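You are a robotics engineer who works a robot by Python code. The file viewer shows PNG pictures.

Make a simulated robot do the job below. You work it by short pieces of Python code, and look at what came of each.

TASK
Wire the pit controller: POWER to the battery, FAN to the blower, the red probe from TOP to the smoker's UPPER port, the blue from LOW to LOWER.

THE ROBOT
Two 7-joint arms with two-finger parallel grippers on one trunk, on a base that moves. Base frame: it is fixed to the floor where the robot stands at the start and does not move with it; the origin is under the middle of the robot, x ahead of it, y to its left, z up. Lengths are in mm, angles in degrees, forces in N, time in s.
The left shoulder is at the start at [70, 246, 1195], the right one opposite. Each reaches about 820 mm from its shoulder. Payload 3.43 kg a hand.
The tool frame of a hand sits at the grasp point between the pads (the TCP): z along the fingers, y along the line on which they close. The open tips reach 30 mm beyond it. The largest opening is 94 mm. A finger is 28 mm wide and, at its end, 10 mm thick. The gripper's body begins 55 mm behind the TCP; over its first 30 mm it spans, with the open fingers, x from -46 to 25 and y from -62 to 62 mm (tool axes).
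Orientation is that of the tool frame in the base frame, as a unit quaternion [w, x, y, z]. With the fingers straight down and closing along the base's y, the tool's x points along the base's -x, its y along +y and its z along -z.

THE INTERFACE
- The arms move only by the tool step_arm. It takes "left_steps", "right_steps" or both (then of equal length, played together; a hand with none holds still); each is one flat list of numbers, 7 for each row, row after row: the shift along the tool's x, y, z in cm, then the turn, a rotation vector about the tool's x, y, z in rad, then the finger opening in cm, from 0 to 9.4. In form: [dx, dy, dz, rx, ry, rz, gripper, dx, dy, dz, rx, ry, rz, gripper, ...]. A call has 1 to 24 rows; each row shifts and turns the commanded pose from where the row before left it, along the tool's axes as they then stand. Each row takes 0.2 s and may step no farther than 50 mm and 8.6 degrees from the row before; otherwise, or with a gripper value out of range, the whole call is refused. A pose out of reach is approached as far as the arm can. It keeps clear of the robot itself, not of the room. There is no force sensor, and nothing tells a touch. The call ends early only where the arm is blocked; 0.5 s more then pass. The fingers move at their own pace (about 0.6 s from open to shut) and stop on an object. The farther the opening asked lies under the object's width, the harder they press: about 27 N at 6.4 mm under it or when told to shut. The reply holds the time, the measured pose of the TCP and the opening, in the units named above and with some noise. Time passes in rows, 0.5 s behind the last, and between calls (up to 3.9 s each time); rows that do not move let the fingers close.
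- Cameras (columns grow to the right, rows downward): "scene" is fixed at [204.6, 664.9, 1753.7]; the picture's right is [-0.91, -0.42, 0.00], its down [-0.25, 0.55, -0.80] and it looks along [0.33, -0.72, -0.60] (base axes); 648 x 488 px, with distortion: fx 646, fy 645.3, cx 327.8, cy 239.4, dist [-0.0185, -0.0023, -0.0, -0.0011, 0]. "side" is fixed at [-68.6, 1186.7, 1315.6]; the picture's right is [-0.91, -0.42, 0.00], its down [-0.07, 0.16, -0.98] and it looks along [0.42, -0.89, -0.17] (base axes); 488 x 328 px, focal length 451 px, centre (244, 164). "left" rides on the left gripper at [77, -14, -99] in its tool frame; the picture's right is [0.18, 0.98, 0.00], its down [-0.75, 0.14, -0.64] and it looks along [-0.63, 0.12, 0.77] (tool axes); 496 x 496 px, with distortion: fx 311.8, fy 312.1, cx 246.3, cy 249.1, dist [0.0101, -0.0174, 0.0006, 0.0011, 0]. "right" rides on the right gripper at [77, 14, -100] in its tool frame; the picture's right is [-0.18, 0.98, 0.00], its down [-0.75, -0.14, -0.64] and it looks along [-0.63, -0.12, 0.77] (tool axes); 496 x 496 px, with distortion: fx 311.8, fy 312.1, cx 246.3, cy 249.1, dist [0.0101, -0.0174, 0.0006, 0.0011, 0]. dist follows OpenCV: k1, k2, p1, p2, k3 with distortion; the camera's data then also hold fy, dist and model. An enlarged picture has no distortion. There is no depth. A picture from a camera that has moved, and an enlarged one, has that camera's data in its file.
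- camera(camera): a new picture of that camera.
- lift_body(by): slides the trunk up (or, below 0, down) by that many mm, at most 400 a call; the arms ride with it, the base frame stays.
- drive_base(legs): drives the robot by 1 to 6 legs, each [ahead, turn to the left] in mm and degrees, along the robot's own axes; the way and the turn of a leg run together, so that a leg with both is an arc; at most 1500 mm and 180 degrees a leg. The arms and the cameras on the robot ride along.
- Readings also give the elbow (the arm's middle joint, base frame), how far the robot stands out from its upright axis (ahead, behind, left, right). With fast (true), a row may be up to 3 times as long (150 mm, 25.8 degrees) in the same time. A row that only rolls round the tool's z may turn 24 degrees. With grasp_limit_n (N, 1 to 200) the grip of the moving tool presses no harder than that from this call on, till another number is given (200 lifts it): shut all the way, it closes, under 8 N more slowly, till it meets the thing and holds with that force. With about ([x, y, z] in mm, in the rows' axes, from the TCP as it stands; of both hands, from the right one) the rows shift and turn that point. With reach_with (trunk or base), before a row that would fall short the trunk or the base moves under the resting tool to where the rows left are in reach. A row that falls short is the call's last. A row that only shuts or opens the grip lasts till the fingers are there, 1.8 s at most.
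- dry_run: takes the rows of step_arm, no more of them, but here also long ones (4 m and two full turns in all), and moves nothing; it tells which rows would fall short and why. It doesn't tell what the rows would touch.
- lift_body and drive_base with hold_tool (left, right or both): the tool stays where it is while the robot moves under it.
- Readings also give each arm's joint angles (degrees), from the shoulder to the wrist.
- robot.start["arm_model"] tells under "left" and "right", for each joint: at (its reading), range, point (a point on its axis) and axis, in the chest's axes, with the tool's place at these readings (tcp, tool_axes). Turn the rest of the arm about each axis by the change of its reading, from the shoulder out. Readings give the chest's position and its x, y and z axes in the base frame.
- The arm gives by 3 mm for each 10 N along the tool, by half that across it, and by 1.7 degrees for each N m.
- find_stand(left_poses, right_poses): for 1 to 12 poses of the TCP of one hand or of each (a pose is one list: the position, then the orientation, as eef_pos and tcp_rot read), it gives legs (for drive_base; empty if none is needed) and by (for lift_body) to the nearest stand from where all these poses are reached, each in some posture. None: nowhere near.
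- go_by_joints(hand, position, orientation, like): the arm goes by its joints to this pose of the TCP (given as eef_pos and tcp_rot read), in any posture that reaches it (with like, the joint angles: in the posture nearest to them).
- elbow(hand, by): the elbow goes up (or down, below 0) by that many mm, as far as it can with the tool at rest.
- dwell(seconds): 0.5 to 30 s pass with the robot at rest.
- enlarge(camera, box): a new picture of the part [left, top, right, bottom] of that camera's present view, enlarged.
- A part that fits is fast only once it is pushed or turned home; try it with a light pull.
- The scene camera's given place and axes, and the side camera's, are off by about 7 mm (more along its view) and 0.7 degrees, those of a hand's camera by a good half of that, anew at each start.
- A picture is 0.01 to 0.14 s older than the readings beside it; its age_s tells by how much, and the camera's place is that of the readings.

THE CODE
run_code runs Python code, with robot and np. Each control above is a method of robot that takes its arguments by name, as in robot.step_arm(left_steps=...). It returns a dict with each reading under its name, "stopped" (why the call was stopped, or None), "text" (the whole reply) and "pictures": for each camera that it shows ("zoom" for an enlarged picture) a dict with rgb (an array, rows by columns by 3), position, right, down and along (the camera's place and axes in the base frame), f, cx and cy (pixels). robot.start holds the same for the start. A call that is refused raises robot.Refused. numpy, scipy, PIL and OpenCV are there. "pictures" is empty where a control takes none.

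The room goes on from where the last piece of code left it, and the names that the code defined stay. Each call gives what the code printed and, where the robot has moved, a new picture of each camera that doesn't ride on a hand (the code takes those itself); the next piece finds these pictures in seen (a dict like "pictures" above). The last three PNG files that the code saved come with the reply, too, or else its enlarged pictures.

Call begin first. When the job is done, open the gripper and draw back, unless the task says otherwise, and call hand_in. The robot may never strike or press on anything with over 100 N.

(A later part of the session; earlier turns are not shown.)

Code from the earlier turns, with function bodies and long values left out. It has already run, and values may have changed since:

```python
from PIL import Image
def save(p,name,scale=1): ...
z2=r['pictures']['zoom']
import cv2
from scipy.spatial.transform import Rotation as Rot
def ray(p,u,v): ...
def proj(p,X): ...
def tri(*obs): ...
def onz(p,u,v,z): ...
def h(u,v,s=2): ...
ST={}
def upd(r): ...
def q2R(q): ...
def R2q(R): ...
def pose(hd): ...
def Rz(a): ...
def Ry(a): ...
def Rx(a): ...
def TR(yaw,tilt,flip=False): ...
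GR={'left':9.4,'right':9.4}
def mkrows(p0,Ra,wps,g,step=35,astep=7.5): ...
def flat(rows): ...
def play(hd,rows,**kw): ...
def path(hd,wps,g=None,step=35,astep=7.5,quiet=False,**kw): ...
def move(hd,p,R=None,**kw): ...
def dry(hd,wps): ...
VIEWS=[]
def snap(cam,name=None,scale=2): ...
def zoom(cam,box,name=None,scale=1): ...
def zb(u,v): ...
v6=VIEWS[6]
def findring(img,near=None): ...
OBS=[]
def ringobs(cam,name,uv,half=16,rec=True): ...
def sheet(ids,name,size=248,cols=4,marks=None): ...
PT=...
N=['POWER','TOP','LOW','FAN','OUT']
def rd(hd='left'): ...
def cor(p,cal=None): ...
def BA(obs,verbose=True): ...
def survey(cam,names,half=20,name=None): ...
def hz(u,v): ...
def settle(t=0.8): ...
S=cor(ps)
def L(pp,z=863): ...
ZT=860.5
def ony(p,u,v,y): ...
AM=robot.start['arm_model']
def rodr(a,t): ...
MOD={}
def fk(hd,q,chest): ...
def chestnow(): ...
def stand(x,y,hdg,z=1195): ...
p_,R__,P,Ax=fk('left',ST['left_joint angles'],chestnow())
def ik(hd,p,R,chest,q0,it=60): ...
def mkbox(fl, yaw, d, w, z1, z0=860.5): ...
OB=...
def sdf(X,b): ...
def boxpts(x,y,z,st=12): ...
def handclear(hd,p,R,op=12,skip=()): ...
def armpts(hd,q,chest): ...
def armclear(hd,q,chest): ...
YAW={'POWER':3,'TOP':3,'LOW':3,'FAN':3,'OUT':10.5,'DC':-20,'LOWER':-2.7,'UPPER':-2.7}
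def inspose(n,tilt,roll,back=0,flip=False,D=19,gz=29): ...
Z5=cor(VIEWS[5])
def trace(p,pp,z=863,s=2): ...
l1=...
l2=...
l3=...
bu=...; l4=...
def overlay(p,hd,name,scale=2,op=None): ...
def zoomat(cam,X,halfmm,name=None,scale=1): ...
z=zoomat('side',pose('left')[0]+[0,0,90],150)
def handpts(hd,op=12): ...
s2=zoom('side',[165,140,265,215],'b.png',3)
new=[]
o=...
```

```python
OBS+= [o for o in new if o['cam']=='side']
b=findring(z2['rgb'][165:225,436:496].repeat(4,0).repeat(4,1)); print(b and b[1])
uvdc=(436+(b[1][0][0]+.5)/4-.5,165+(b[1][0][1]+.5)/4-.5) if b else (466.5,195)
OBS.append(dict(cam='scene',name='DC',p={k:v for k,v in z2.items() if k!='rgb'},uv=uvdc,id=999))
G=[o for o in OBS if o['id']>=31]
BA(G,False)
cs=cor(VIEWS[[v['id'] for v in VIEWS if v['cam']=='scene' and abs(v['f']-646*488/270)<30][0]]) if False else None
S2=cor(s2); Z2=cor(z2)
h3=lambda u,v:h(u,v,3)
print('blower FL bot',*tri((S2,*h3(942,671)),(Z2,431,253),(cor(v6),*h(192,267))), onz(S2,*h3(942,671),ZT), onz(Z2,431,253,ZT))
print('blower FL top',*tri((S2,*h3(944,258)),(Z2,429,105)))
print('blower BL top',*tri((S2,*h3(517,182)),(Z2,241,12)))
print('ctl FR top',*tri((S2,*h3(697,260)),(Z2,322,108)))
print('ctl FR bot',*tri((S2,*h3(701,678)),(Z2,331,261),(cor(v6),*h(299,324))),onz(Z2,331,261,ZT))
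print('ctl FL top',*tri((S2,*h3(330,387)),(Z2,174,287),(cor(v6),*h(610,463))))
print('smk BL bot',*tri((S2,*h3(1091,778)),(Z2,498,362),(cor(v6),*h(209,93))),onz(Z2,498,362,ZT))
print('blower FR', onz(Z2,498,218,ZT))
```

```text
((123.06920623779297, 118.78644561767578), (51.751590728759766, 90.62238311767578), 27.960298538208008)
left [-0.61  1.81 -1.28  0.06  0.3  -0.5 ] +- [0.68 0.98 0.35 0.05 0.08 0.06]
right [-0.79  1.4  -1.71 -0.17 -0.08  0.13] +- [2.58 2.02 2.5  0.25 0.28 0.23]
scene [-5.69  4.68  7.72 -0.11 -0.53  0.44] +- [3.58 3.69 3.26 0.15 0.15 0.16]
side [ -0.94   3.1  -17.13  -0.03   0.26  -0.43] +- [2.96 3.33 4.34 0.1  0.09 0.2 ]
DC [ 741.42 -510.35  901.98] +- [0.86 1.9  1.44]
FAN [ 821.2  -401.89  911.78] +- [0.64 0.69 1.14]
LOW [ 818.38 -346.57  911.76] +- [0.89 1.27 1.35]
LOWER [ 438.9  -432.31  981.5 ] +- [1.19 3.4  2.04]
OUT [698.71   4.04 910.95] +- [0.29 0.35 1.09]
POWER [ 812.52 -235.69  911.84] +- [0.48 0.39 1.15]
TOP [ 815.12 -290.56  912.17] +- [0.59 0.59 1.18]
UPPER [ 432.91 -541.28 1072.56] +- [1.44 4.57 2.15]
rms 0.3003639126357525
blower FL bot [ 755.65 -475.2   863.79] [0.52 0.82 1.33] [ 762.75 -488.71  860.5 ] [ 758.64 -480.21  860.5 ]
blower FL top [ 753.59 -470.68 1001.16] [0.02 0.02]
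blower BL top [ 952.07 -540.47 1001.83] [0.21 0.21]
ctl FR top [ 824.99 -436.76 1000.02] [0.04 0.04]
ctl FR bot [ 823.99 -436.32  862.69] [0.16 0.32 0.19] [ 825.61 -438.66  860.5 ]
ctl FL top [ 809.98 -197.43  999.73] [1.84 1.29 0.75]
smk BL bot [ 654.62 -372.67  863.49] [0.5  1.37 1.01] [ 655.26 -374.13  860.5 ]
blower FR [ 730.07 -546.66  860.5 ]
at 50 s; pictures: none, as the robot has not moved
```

```python
ZT=861.5
OB.update({'smoker':mkbox((442,-362),-3,213,287,1222),'ctl':mkbox((810,-198),3.3,210,241,1002),'blower':mkbox((754.5,-472.5),-19.5,212,80,1002)})
YAW.update({'DC':-19.5,'POWER':3.3,'TOP':3.3,'LOW':3.3,'FAN':3.3,'LOWER':-3,'UPPER':-3})
HP=handpts('left',12)
def hc2(p,R,hp=HP):
    out={}
    for k,X in hp.items():
        W=p+X@R.T; out[k]=min((round(float(sdf(W,b).min()),1),n) for n,b in OB.items())
    w=p-190*R[:,2]; out['wrist']=min((round(float(sdf(w[None],b).min())-55,1),n) for n,b in OB.items())
    return out
res=[]
for flip in(False,True):
  for tilt in range(-20,31,5):
    for roll in range(0,91,10):
      for D in(20,24):
        c0=hc2(*inspose('DC',tilt,roll,0,flip,D)); c1=hc2(*inspose('DC',tilt,roll,14,flip,D))
        m={k:min(c0[k],c1[k]) for k in c0}
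        res.append((min(v[0] for k,v in m.items() if k!='finger'),flip,tilt,roll,D,m))
res.sort(key=lambda r:-r[0])
for r_ in [r_ for r_ in res if r_[1]][:14]+[r_ for r_ in res if not r_[1]][:8]: print(r_)
```

```text
(5.2, True, 5, 20, 24, {'finger': (9.7, 'blower'), 'body': (7.1, 'blower'), 'neck': (23.3, 'smoker'), 'cam': (19.3, 'blower'), 'wrist': (5.2, 'smoker')})
(3.1, True, 5, 20, 20, {'finger': (5.7, 'blower'), 'body': (3.1, 'blower'), 'neck': (27.1, 'smoker'), 'cam': (19.3, 'blower'), 'wrist': (9.1, 'smoker')})
(3.1, True, 5, 30, 20, {'finger': (5.7, 'blower'), 'body': (3.1, 'blower'), 'neck': (33.4, 'smoker'), 'cam': (3.7, 'ctl'), 'wrist': (18.9, 'smoker')})
(2.2, True, 5, 30, 24, {'finger': (9.7, 'blower'), 'body': (7.1, 'blower'), 'neck': (29.6, 'smoker'), 'cam': (2.2, 'ctl'), 'wrist': (15.0, 'smoker')})
(0.3, True, 10, 30, 20, {'finger': (5.7, 'blower'), 'body': (7.6, 'smoker'), 'neck': (20.0, 'smoker'), 'cam': (8.1, 'ctl'), 'wrist': (0.3, 'smoker')})
(-0.3, True, 0, 0, 24, {'finger': (8.7, 'blower'), 'body': (-0.3, 'blower'), 'neck': (21.4, 'smoker'), 'cam': (19.5, 'blower'), 'wrist': (2.3, 'smoker')})
(-0.3, True, 0, 10, 24, {'finger': (8.7, 'blower'), 'body': (-0.3, 'blower'), 'neck': (28.3, 'smoker'), 'cam': (14.2, 'blower'), 'wrist': (13.1, 'smoker')})
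(-0.3, True, 0, 20, 24, {'finger': (8.7, 'blower'), 'body': (-0.3, 'blower'), 'neck': (31.5, 'blower'), 'cam': (11.9, 'blower'), 'wrist': (23.6, 'smoker')})
(-0.3, True, 0, 30, 24, {'finger': (8.7, 'blower'), 'body': (-0.3, 'blower'), 'neck': (32.4, 'blower'), 'cam': (2.7, 'ctl'), 'wrist': (33.4, 'smoker')})
(-1.0, True, 20, 60, 20, {'finger': (6.2, 'blower'), 'body': (-0.1, 'smoker'), 'neck': (12.6, 'smoker'), 'cam': (-1.0, 'ctl'), 'wrist': (25.0, 'smoker')})
(-1.4, True, 5, 10, 20, {'finger': (5.7, 'blower'), 'body': (3.1, 'blower'), 'neck': (18.4, 'smoker'), 'cam': (21.3, 'blower'), 'wrist': (-1.4, 'smoker')})
(-1.4, True, 20, 70, 24, {'finger': (10.2, 'blower'), 'body': (-0.7, 'smoker'), 'neck': (12.5, 'smoker'), 'cam': (-1.4, 'ctl'), 'wrist': (39.1, 'smoker')})
(-3.4, True, 10, 40, 24, {'finger': (9.7, 'blower'), 'body': (8.8, 'smoker'), 'neck': (23.5, 'smoker'), 'cam': (-3.4, 'ctl'), 'wrist': (9.2, 'smoker')})
(-3.5, True, 10, 30, 24, {'finger': (9.7, 'blower'), 'body': (3.8, 'smoker'), 'neck': (16.2, 'smoker'), 'cam': (10.9, 'ctl'), 'wrist': (-3.5, 'smoker')})
(-0.8, False, 10, 80, 20, {'finger': (5.7, 'blower'), 'body': (3.9, 'table'), 'neck': (27.1, 'ctl'), 'cam': (-0.8, 'smoker'), 'wrist': (2.6, 'ctl')})
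(-2.1, False, 10, 80, 24, {'finger': (9.7, 'blower'), 'body': (3.9, 'table'), 'neck': (29.8, 'table'), 'cam': (-2.1, 'smoker'), 'wrist': (6.3, 'ctl')})
(-7.5, False, -5, 50, 24, {'finger': (2.7, 'blower'), 'body': (-7.5, 'blower'), 'neck': (8.3, 'ctl'), 'cam': (-1.7, 'smoker'), 'wrist': (-7.0, 'ctl')})
(-8.0, False, -5, 40, 24, {'finger': (1.4, 'blower'), 'body': (-7.5, 'blower'), 'neck': (24.9, 'ctl'), 'cam': (-8.0, 'smoker'), 'wrist': (21.5, 'ctl')})
(-8.3, False, 5, 70, 24, {'finger': (9.7, 'blower'), 'body': (20.5, 'table'), 'neck': (18.5, 'ctl'), 'cam': (-3.8, 'smoker'), 'wrist': (-8.3, 'ctl')})
(-8.9, False, -5, 50, 20, {'finger': (-0.6, 'blower'), 'body': (-7.7, 'blower'), 'neck': (5.9, 'ctl'), 'cam': (2.1, 'smoker'), 'wrist': (-8.9, 'ctl')})
(-9.0, False, 10, 70, 24, {'finger': (9.7, 'blower'), 'body': (19.5, 'table'), 'neck': (34.4, 'ctl'), 'cam': (-9.0, 'smoker'), 'wrist': (10.1, 'ctl')})
(-9.8, False, 15, 80, 20, {'finger': (5.9, 'blower'), 'body': (3.3, 'table'), 'neck': (29.4, 'table'), 'cam': (-9.8, 'smoker'), 'wrist': (21.4, 'ctl')})
at 50 s; pictures: none, as the robot has not moved
```

```python
rng=np.random.default_rng(0)
def sols(hd,p,R,chest,n=12,seeds=()):
    m=MOD[hd]; out=[]
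    for i in range(n+len(seeds)):
        q0=seeds[i] if i<len(seeds) else np.r_[rng.uniform(60,150),rng.uniform(0,70),rng.uniform(20,120),rng.uniform(40,120),rng.uniform(-90,90),rng.uniform(-140,-50),rng.uniform(-160,160)]
        q=ik(hd,np.array(p,float),R,chest,q0)
        if q is not None:
            mg=np.minimum(q-m['rng'][:,0],m['rng'][:,1]-q).min()
            out.append((round(mg),armclear(hd,q,chest),np.round(q).tolist()))
    return sorted(out,key=lambda o:-min(o[0],o[1][0]))
poses={'red a':([634,-115,892],TR(0,0)),'red a up':([634,-115,1100],TR(0,0)),'red b':([690,-75,892],TR(0,25)),'blkA strand':([560,-295,892],Rx(-20)@TR(0,0)),
'pickA':([705,-286,895],TR(0,22)),'POWER':inspose('POWER',22,0),'OUT':inspose('OUT',22,0),'yel':([512,-190,895],TR(0,-6))}
for st in[(120,-140,-20),(120,-100,-25),(80,-120,-30)]:
    print(st)
    for k,(p,R) in poses.items():
        s_=sols('left',p,R,stand(*st),6); print('  ',k,s_[:1])
```

```text
(120, -140, -20)
   red a [(38, (75.3, 'batt'), [81.0, 51.0, 82.0, 106.0, -72.0, -92.0, 104.0])]
   red a up [(36, (213.6, 'smoker'), [134.0, 45.0, 53.0, 108.0, -33.0, -95.0, 98.0])]
   red b [(30, (64.5, 'batt'), [83.0, 59.0, 75.0, 114.0, -104.0, -82.0, 109.0])]
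   blkA strand [(40, (81.1, 'smoker'), [87.0, 30.0, 73.0, 104.0, -83.0, -62.0, 113.0])]
   pickA [(41, (32.8, 'smoker'), [66.0, 18.0, 103.0, 78.0, -103.0, -103.0, 111.0])]
   POWER [(43, (88.7, 'ctl'), [96.0, 20.0, 66.0, 70.0, -77.0, -77.0, 100.0])]
   OUT [(20, (97.6, 'batt'), [134.0, 58.0, 25.0, 124.0, -92.0, -67.0, 114.0])]
   yel [(28, (126.4, 'smoker'), [124.0, 14.0, 36.0, 116.0, -47.0, -46.0, 100.0])]
(120, -100, -25)
   red a [(37, (74.4, 'batt'), [112.0, 42.0, 45.0, 107.0, -63.0, -67.0, 100.0])]
   red a up [(36, (208.1, 'smoker'), [111.0, 53.0, 81.0, 108.0, -38.0, -114.0, 118.0])]
   red b [(29, (66.0, 'batt'), [114.0, 48.0, 39.0, 115.0, -101.0, -65.0, 120.0])]
   blkA strand [(42, (79.8, 'smoker'), [74.0, 32.0, 87.0, 102.0, -87.0, -74.0, 118.0])]
   pickA [(23, (33.8, 'smoker'), [111.0, -0.0, 35.0, 76.0, 91.0, 54.0, -101.0])]
   POWER [(46, (88.8, 'ctl'), [93.0, 23.0, 71.0, 70.0, -80.0, -83.0, 104.0])]
   OUT [(18, (97.7, 'batt'), [85.0, 75.0, 81.0, 126.0, -93.0, -95.0, 120.0])]
   yel [(30, (122.0, 'smoker'), [113.0, 25.0, 47.0, 114.0, -58.0, -60.0, 115.0])]
(80, -120, -30)
   red a [(38, (74.6, 'batt'), [89.0, 61.0, 72.0, 106.0, -70.0, -86.0, 101.0])]
   red a up [(37, (208.4, 'smoker'), [105.0, 63.0, 88.0, 107.0, -38.0, -122.0, 117.0])]
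   red b [(30, (64.0, 'batt'), [62.0, 70.0, 100.0, 114.0, -106.0, -86.0, 106.0])]
   blkA strand [(40, (81.5, 'smoker'), [79.0, 43.0, 83.0, 104.0, -84.0, -68.0, 112.0])]
   pickA [(46, (32.9, 'smoker'), [100.0, 23.0, 54.0, 79.0, -79.0, -70.0, 111.0])]
   POWER [(57, (88.7, 'ctl'), [87.0, 34.0, 81.0, 70.0, -85.0, -86.0, 100.0])]
   OUT [(21, (97.7, 'batt'), [92.0, 85.0, 74.0, 123.0, -94.0, -89.0, 111.0])]
   yel [(28, (120.5, 'smoker'), [93.0, 49.0, 68.0, 116.0, -67.0, -84.0, 120.0])]
at 50 s; pictures: none, as the robot has not moved
```

```python
r=upd(robot.drive_base(legs=[[0,-60],[160,0],[0,38]])); print(r['text'])
settle()
```

```text
clock: 56.1
left_eef_pos: [553.4, -90.9, 1309.5]
left_tcp_rot: [0.002, 0.196, 0.981, -0.001]
left_opening: 93.7
left_joint angles: [169.6, 35.9, 38.1, 96.0, 6.1, -120.0, 75.1]
left_elbow: [358.4, 176.9, 1434.0]
right_eef_pos: [239.3, -539.8, 1287.2]
right_tcp_rot: [0.001, 0.196, 0.981, 0.001]
right_opening: 93.8
right_joint angles: [170.7, 72.5, 57.1, 119.3, 26.2, -162.8, 124.2]
right_elbow: [-24.2, -655.7, 1299.8]
trunk travel left (down, up): [-775.0, 65.0]
robot x, y, heading: [79.1, -138.9, -22.6]
stands out: [472.0, 272.0, 481.0, 589.0]
chest position: [79.0, -141.3, 1195.2]
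chest axes: [[0.9233, -0.3842, 0.0001], [0.3842, 0.9233, 0.0005], [-0.0003, -0.0005, 1.0]]
at 57 s; pictures: scene, side
```

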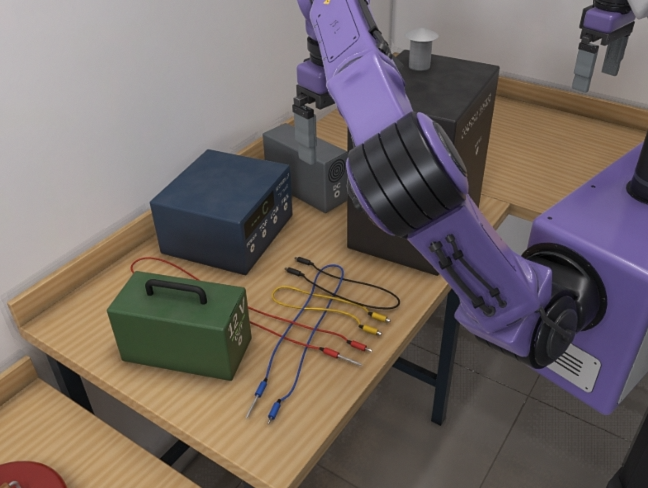

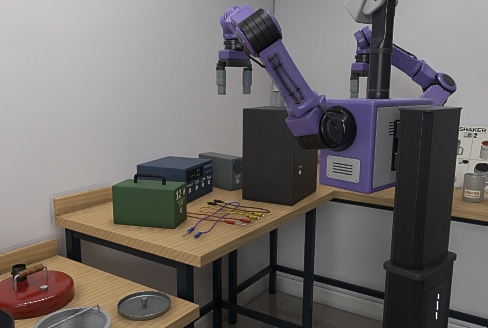

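```python
def goto(hd,p,R=None,tol=.6,n=3,**kw):
    p=np.array(p,float)
    if R is None: R=pose(hd)[1]
    r=move(hd,p,R,quiet=True,**kw); settle(.5)
    for i in range(n):
        P_,R_=pose(hd); e=np.linalg.norm(P_-p); ea=np.degrees(Rot.from_matrix(R_@R.T).magnitude())
        if (e<tol and ea<.3) or e>12 or r['stopped']: break
        kw.pop('g',None); r=move(hd,p,R,quiet=True,**kw); settle(.5)
    P_,R_=pose(hd); print(hd,'at',P_,'err',P_-p,'rot',np.degrees(Rot.from_matrix(R_@R.T).as_rotvec()),'open',ST[hd+'_opening'],'q',np.round(ST[hd+'_joint angles']))
    return r
def check(cam,names,name=None):
    out=survey(cam,names,name=name)
    for o in out:
        p=cor(o['p']); X=PT[o['name']]; o0,d=ray(p,*o['uv']); print('   ',o['name'],'miss mm',o0+d*((X-o0)@d)-X)
    return out
goto('left',[640,-160,1080],TR(-10,25)); check('left',N)
goto('left',[640,-115,980],TR(0,0),g=4.0); c1=snap('left','a.png')
```

```text
left at [ 640.7 -160.8 1080.8] err [ 0.7 -0.8  0.8] rot [ 0.21 -0.44 -0.65] open 93.7 q [140.  40.  43. 115. -66. -71.  97.]
view 116 [('POWER', [3.0, 21.0]), ('FAN', [26.0, 21.0]), ('OUT', [-5.0, 24.0])]
    POWER miss mm [0.96 0.22 1.13]
    FAN miss mm [1.63 1.39 0.62]
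    OUT miss mm [1.21 0.2  1.05]
left at [ 640.9 -116.1  979.6] err [ 0.9 -1.1 -0.4] rot [ 0.11  0.11 -0.11] open 40.3 q [126.  42.  39. 102. -46. -74.  86.]
at 68 s; pictures: scene, side, a.png
```

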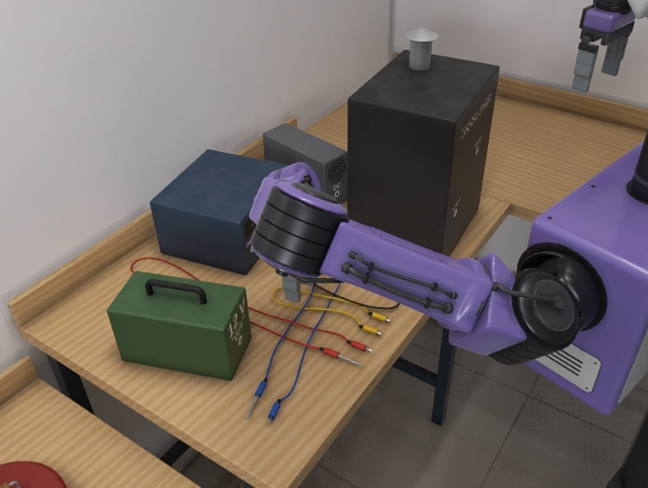

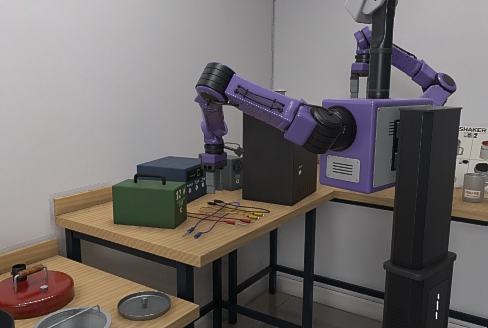

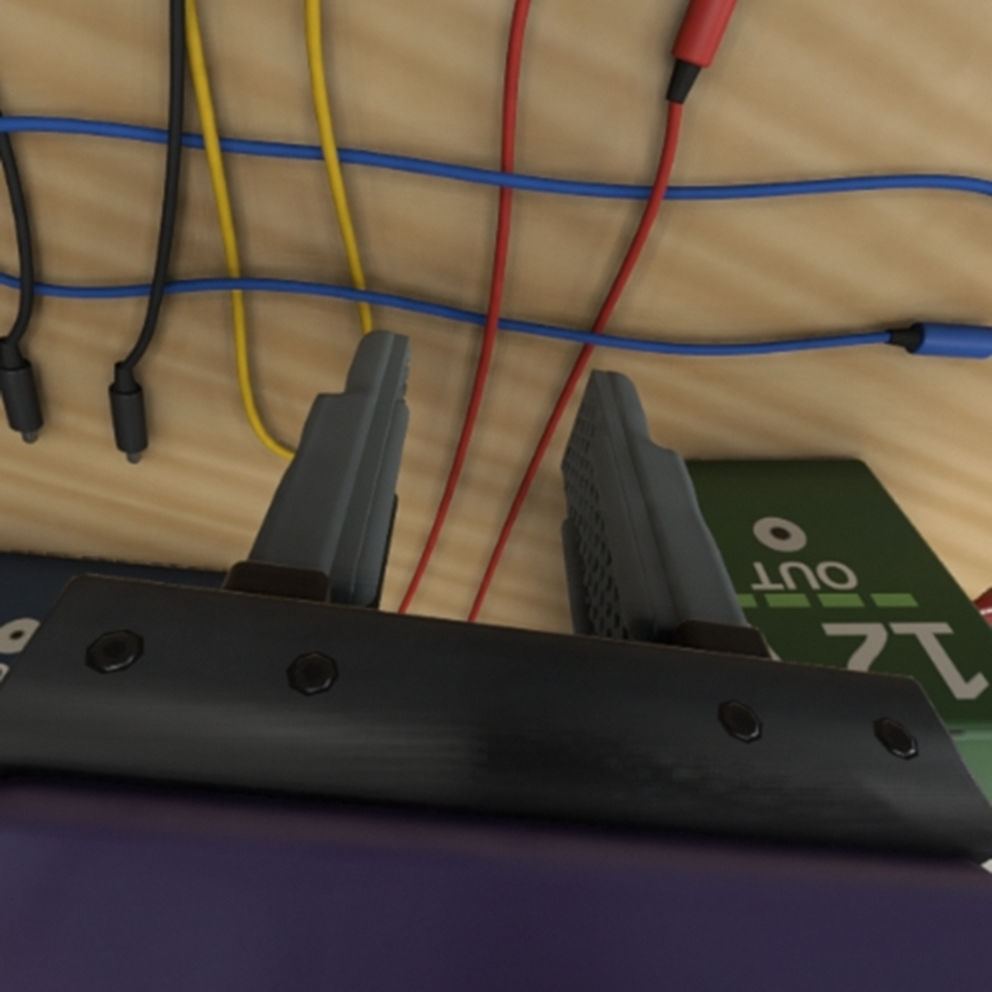

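```python
def nudge(hd,d,w=(0,0,0),n=1,g=None,wait=.5,**kw):
    """world shift d (mm), world rotvec w (deg), relative to the commanded pose"""
    if g is not None: GR[hd]=g
    P_,R_=pose(hd); rows=[]; rv=R_.T@np.radians(np.array(w,float))/n
    for i in range(n):
        rows.append(list(R_.T@np.array(d,float)/n/10)+list(rv)+[GR[hd]]); R_=R_@Rot.from_rotvec(rv).as_matrix()
    r=play(hd,rows,**kw)
    if wait: settle(wait)
    return r
P0=pose('left')[0]
for ax_ in range(3):
    for sg in(1,1,1,1,-1,-1,-1,-1):
        d=np.zeros(3); d[ax_]=.5*sg; nudge('left',d); print(d,pose('left')[0]-P0,ST['left_joint angles'])
```

```text
[0.5 0.  0. ] [-0.1  0.  -0.1] [126.3, 41.7, 39.3, 102.1, -45.8, -74.1, 85.8]
[0.5 0.  0. ] [-0.2  1.1 -0.4] [126.3, 41.7, 39.3, 101.9, -45.7, -74.1, 85.6]
[0.5 0.  0. ] [0.  0.9 1.5] [126.2, 41.5, 39.4, 101.8, -45.5, -74.2, 85.6]
[0.5 0.  0. ] [ 2.6  1.2 -0.1] [126.2, 41.5, 39.4, 101.6, -45.5, -74.2, 85.4]
[-0.5  0.   0. ] [2.3 1.5 0.4] [126.2, 41.4, 39.4, 101.7, -45.5, -74.2, 85.5]
[-0.5  0.   0. ] [2.3 1.5 0.4] [126.2, 41.4, 39.4, 101.7, -45.5, -74.2, 85.5]
[-0.5  0.   0. ] [-0.1  1.1  0.4] [126.4, 41.7, 39.2, 102.2, -45.9, -73.6, 85.9]
[-0.5  0.   0. ] [-0.5  1.2  0.2] [126.5, 41.8, 39.1, 102.4, -46.0, -73.5, 85.9]
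[0.  0.5 0. ] [-0.5  1.1  0.1] [126.5, 41.8, 39.1, 102.4, -46.0, -73.5, 85.9]
[0.  0.5 0. ] [-0.4  1.8 -0.4] [126.6, 41.9, 39.0, 102.4, -46.0, -73.6, 85.8]
[0.  0.5 0. ] [-0.4  1.8 -0.5] [126.6, 41.9, 39.0, 102.4, -46.0, -73.6, 85.8]
[0.  0.5 0. ] [-0.2  2.7  0.4] [126.8, 42.1, 38.9, 102.6, -46.0, -73.7, 85.8]
[ 0.  -0.5  0. ] [-0.2  2.7  0.4] [126.8, 42.1, 38.9, 102.6, -46.0, -73.7, 85.8]
[ 0.  -0.5  0. ] [-0.2  2.7  0.4] [126.8, 42.1, 38.9, 102.6, -46.0, -73.7, 85.8]
[ 0.  -0.5  0. ] [0.  1.7 0.4] [126.2, 42.4, 39.8, 102.5, -46.3, -74.4, 86.4]
[ 0.  -0.5  0. ] [-0.9  1.7  0.7] [126.3, 42.3, 39.8, 102.7, -46.3, -74.3, 86.6]
[0.  0.  0.5] [-0.6  1.   0.9] [126.3, 42.3, 39.8, 102.5, -46.2, -74.3, 86.4]
[0.  0.  0.5] [-0.5  0.9  1.8] [126.4, 42.3, 39.8, 102.5, -46.1, -74.5, 86.4]
[0.  0.  0.5] [-0.5  0.9  1.8] [126.4, 42.3, 39.8, 102.5, -46.1, -74.4, 86.4]
[0.  0.  0.5] [-1.5  1.6  0.5] [126.5, 42.3, 39.8, 102.5, -45.9, -74.6, 86.4]
[ 0.   0.  -0.5] [-1.3  0.8  1.2] [126.3, 42.2, 39.8, 102.4, -46.1, -74.4, 86.4]
[ 0.   0.  -0.5] [-1.3  0.8  1.2] [126.4, 42.2, 39.8, 102.4, -46.1, -74.4, 86.4]
[ 0.   0.  -0.5] [-0.8  1.4 -0.7] [126.2, 42.2, 39.8, 102.4, -46.2, -74.2, 86.3]
[ 0.   0.  -0.5] [-0.8  1.4 -0.7] [126.2, 42.2, 39.8, 102.4, -46.2, -74.2, 86.3]
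at 91 s; pictures: scene, side
```

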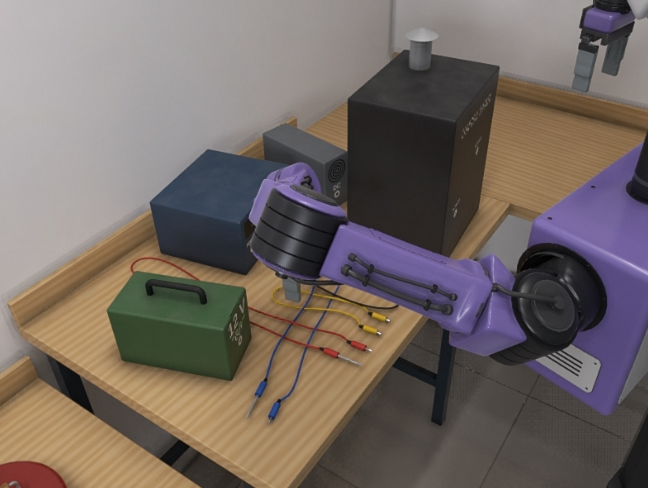

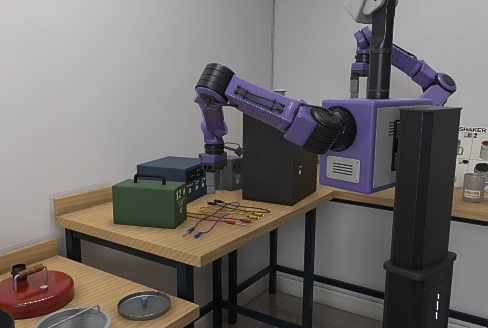

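```python
P0=pose('left')[0]
for st,n in((2,6),(4,3),(12,1)):
    print('step',st)
    for i in range(n):
        nudge('left',[st,0,0],wait=0); a=pose('left')[0]-P0; settle(.5); print(a,pose('left')[0]-P0)
    nudge('left',[-12,0,0],n=2); print('back',pose('left')[0]-P0)
for k in range(2):
    nudge('left',[12,0,0],n=6); print('6 rows',pose('left')[0]-P0)
    nudge('left',[-12,0,0],n=6); print('back',pose('left')[0]-P0)
```

```text
step 2
[ 0.2 -0.3  0.9] [ 0.4 -0.2  0.8]
[ 5.2 -0.1 -0.3] [ 5.2 -0.1 -0.3]
[ 5.3  0.6 -0.2] [ 5.4  0.7 -0.3]
[ 7.4  0.  -0.1] [ 7.5  0.  -0.1]
[10.7  0.1  0.4] [10.6  0.1  0.4]
[10.9 -0.7  0. ] [10.9 -0.8  0. ]
back [ 2.3 -1.   1.1]
step 4
[3.9 0.4 1.6] [4.1 0.3 1.4]
[ 9.8 -0.7  0.5] [10.  -0.5  0.5]
[12.  -0.4 -0.4] [11.9 -0.3 -0.5]
back [-0.1 -0.4  0.1]
step 12
[12.  -0.1  1.3] [11.8 -0.1  1.3]
back [ 1.3  0.2 -0.5]
6 rows [11.9  0.4  0.8]
back [ 0.7 -1.4  1.3]
6 rows [12.9  0.1 -1. ]
back [ 1.2 -0.4  1. ]
at 115 s; pictures: scene, side
```

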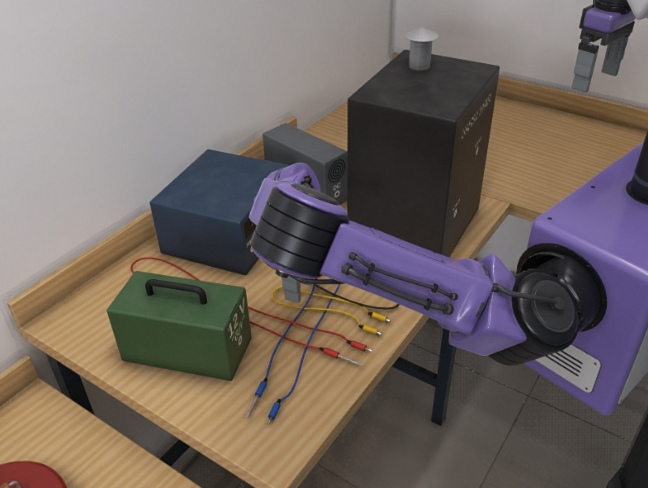

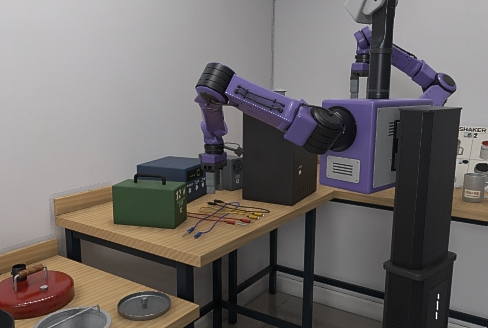

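```python
C=cor(c1)
for k,uv in {'red@near':(507,181),'red mid':(501,252),'red@far':(492,322),'probe@far':(596,340),'probe2':(560,420),'probe3':(520,505)}.items(): print(k,onz(C,*h(*uv),864.5))
g=onz(C,*h(501,252),864.5)
goto('left',[g[0],g[1],905],TR(0,0),g=2.4,n=1,tol=1.5)
snap('left','a.png')
for i in range(4):
    nudge('left',[0,0,-3]); print(pose('left')[0])
snap('left','b.png')
```

```text
red@near [ 612.21 -115.89  864.5 ]
red mid [ 634.18 -113.37  864.5 ]
red@far [ 659.35 -111.62  864.5 ]
probe@far [658.98 -72.17 864.5 ]
probe2 [695.55 -76.29 864.5 ]
probe3 [743.22 -82.44 864.5 ]
left at [ 636.6 -114.8  904.9] err [ 2.42 -1.43 -0.1 ] rot [ 0.34  0.23 -0.34] open 24.2 q [117.  40.  38. 100. -55. -65.  85.]
[ 635.6 -114.3  902.2]
[ 636.8 -113.8  899.5]
[ 635.  -113.9  895.4]
[ 635.7 -115.1  893.8]
at 122 s; pictures: scene, side, a.png, b.png
```

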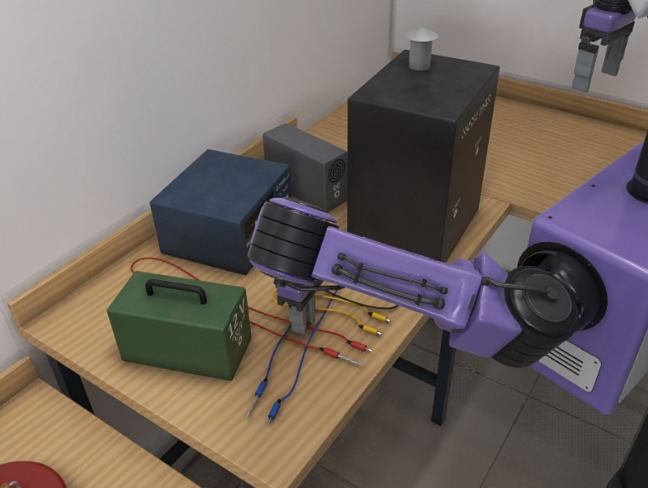

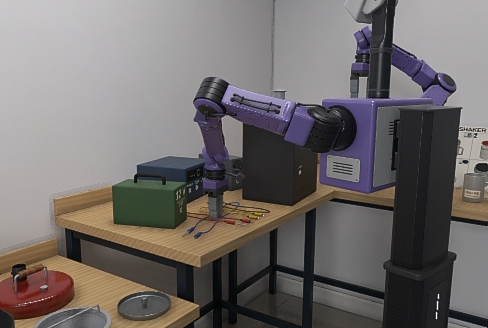

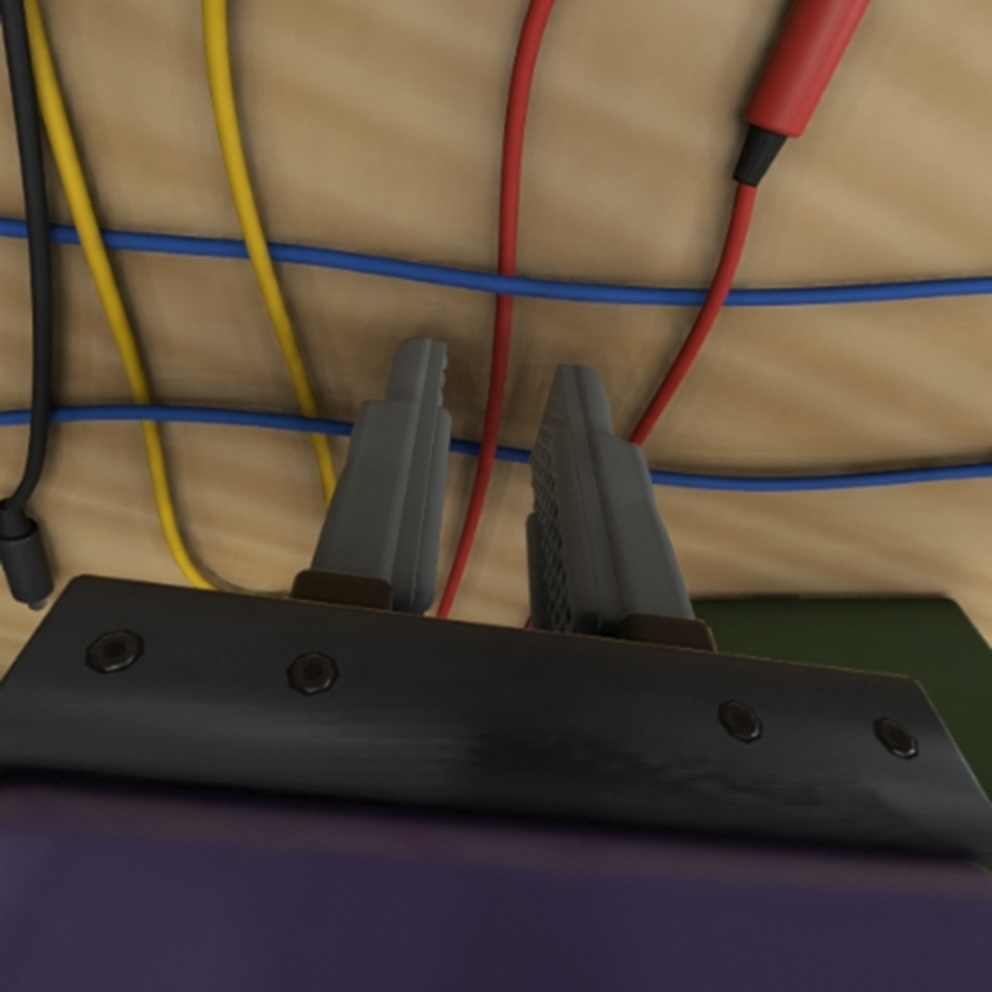

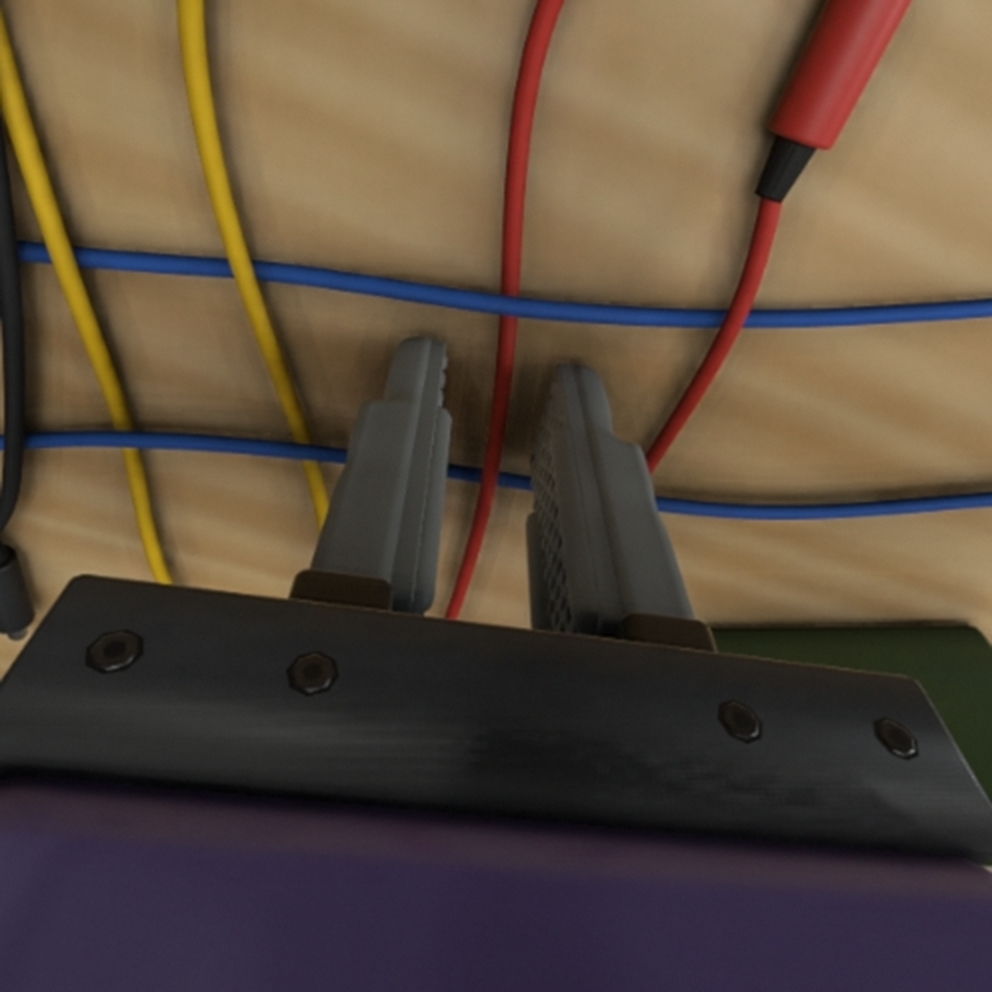

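```python
for i in range(4):
    nudge('left',[0,0,-1.5]); print(pose('left')[0])
    if i>=2 and abs(pose('left')[0][2]-zprev)<.5: break
    zprev=pose('left')[0][2]
```

```text
[ 636.6 -114.9  891.4]
[ 635.5 -113.6  891.1]
[ 635.4 -113.4  890.7]
at 126 s; pictures: scene, side
```

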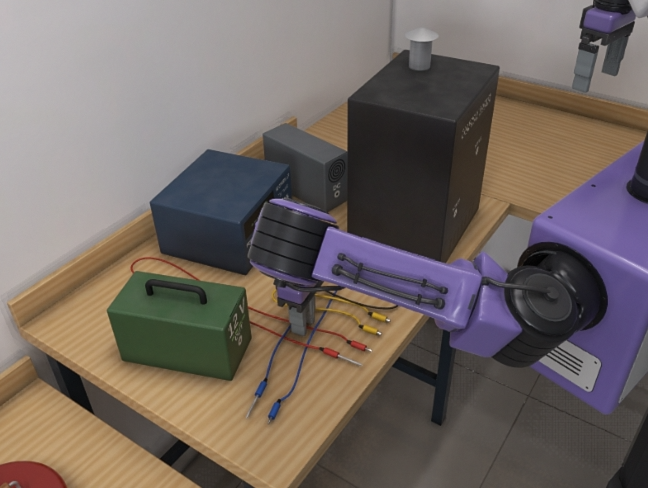

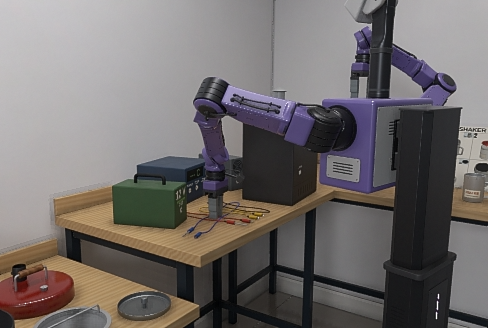

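```python
ZT=861.2
def grip(hd,g,**kw):
    GR[hd]=g; r=upd(robot.step_arm(**{hd+'_steps':[0,0,0,0,0,0,g]},**kw)); settle(.5); print('opening',ST[hd+'_opening'],pose(hd)[0]); return r
nudge('left',[0,0,3.3]); print(pose('left')[0])
grip('left',0,grasp_limit_n=15)
nudge('left',[15,0,40],n=6); snap('left','a.png')
nudge('left',[20,0,50],n=7); snap('left','b.png')
zoom('scene',[220,240,420,430],'c.png',2)
```

```text
[ 634.8 -115.   893.5]
opening 3.3 [ 635.1 -115.1  893. ]
at 133 s; pictures: scene, side, a.png, b.png, c.png
```

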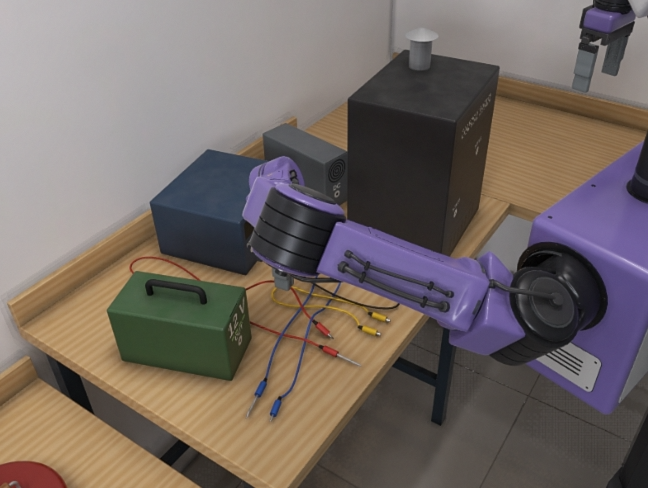

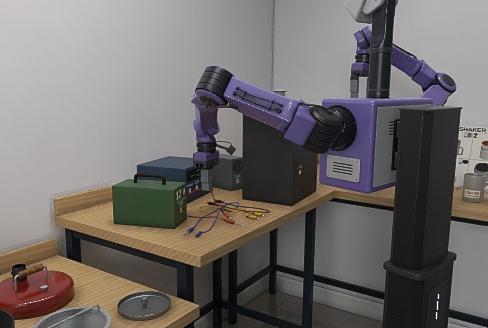

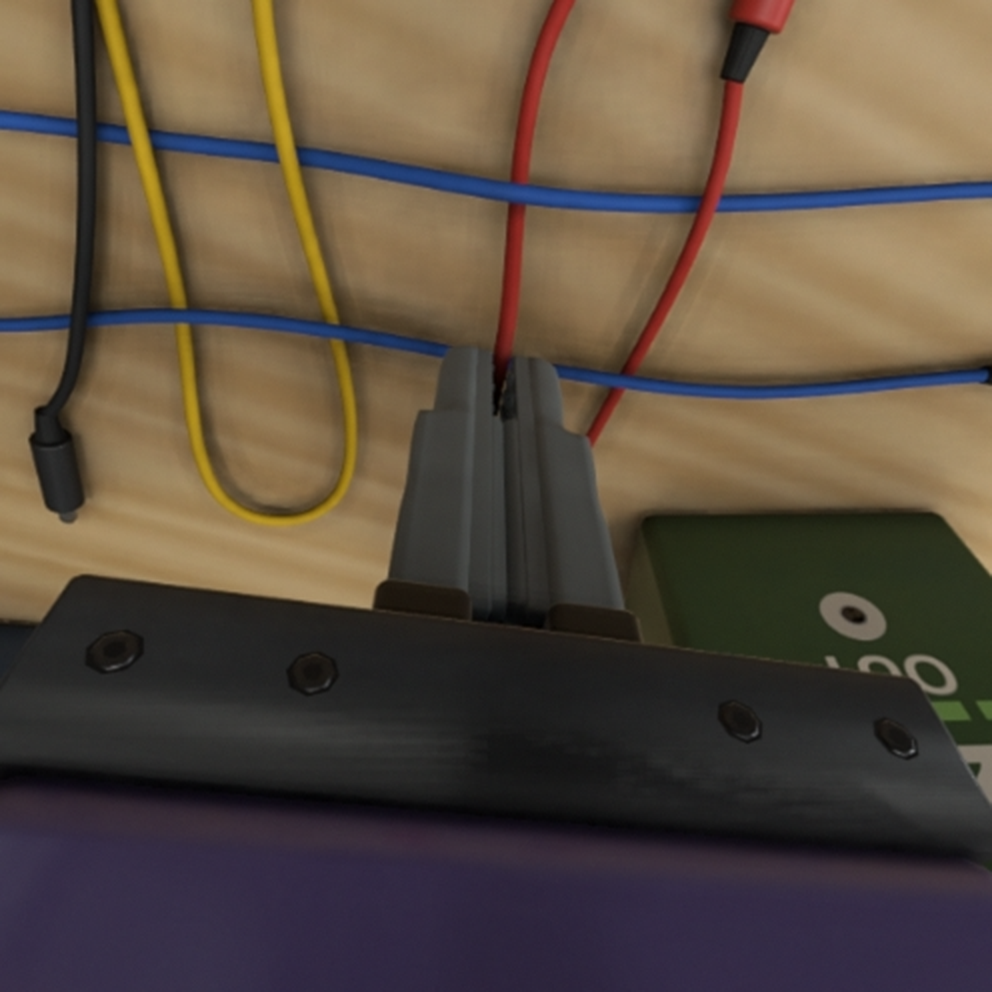

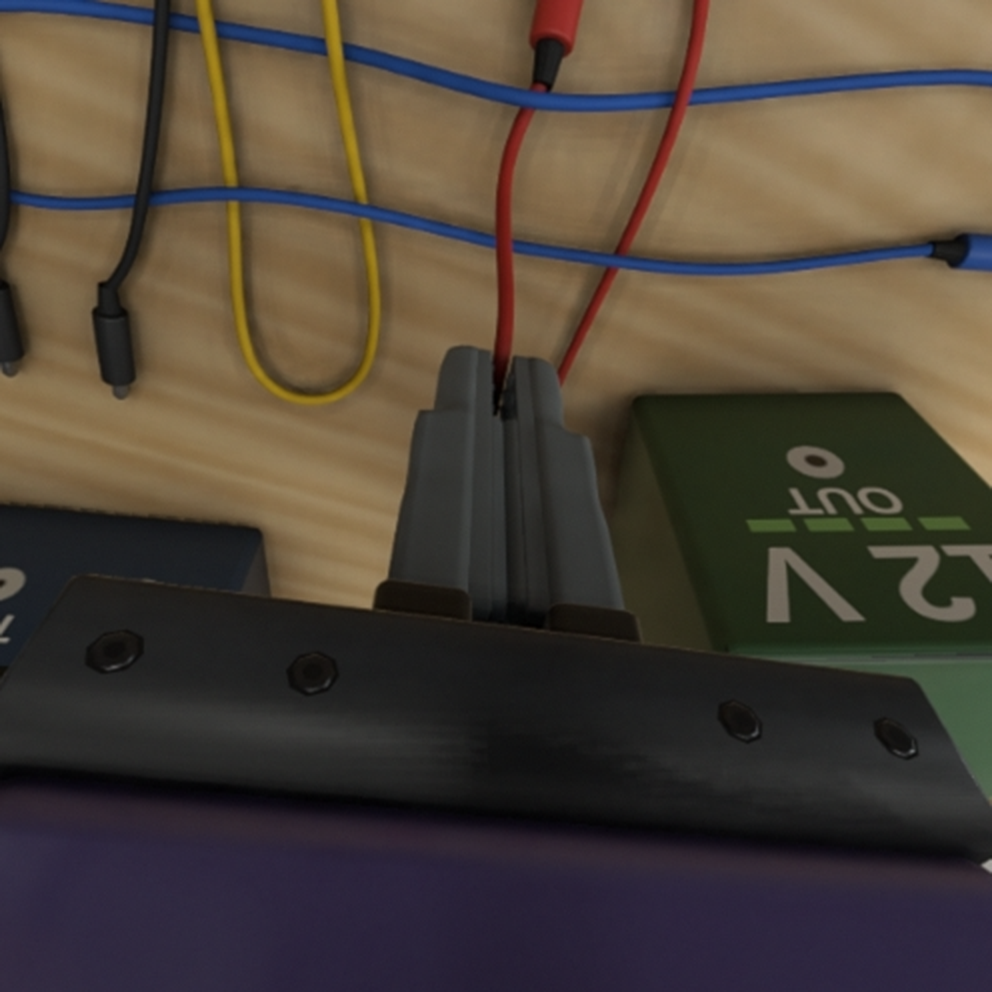

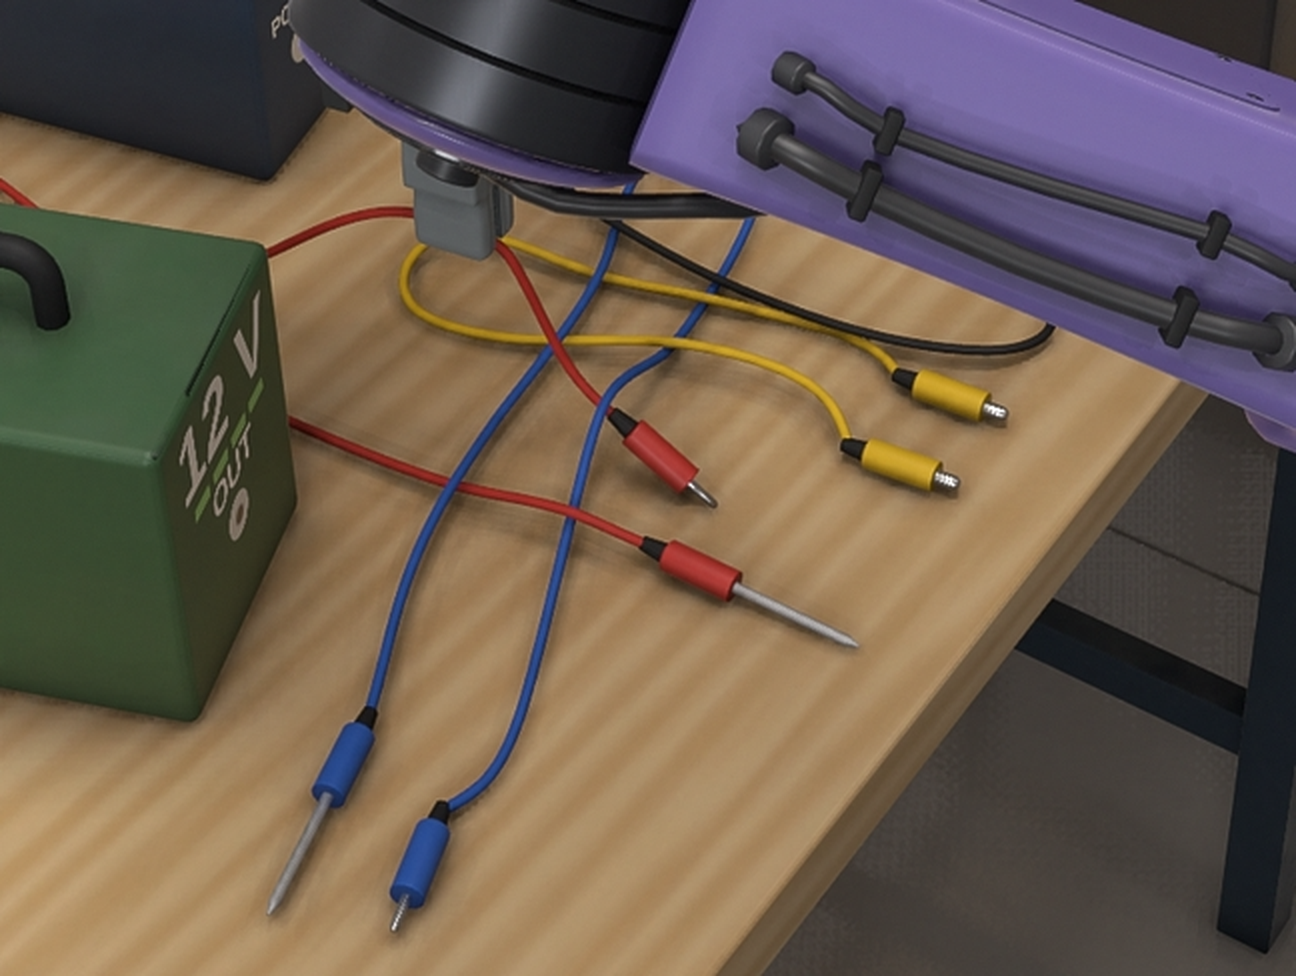

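```python
nudge('left',[0,0,35],n=5); zoom('scene',[240,260,400,430],'a.png',1.5)
nudge('left',[0,0,35],n=5); zoom('scene',[240,260,400,430],'b.png',1.5); snap('left','c.png')
print(pose('left')[0])
```

```text
[ 670.6 -114.  1052.1]
at 138 s; pictures: scene, side, a.png, b.png, c.png
```

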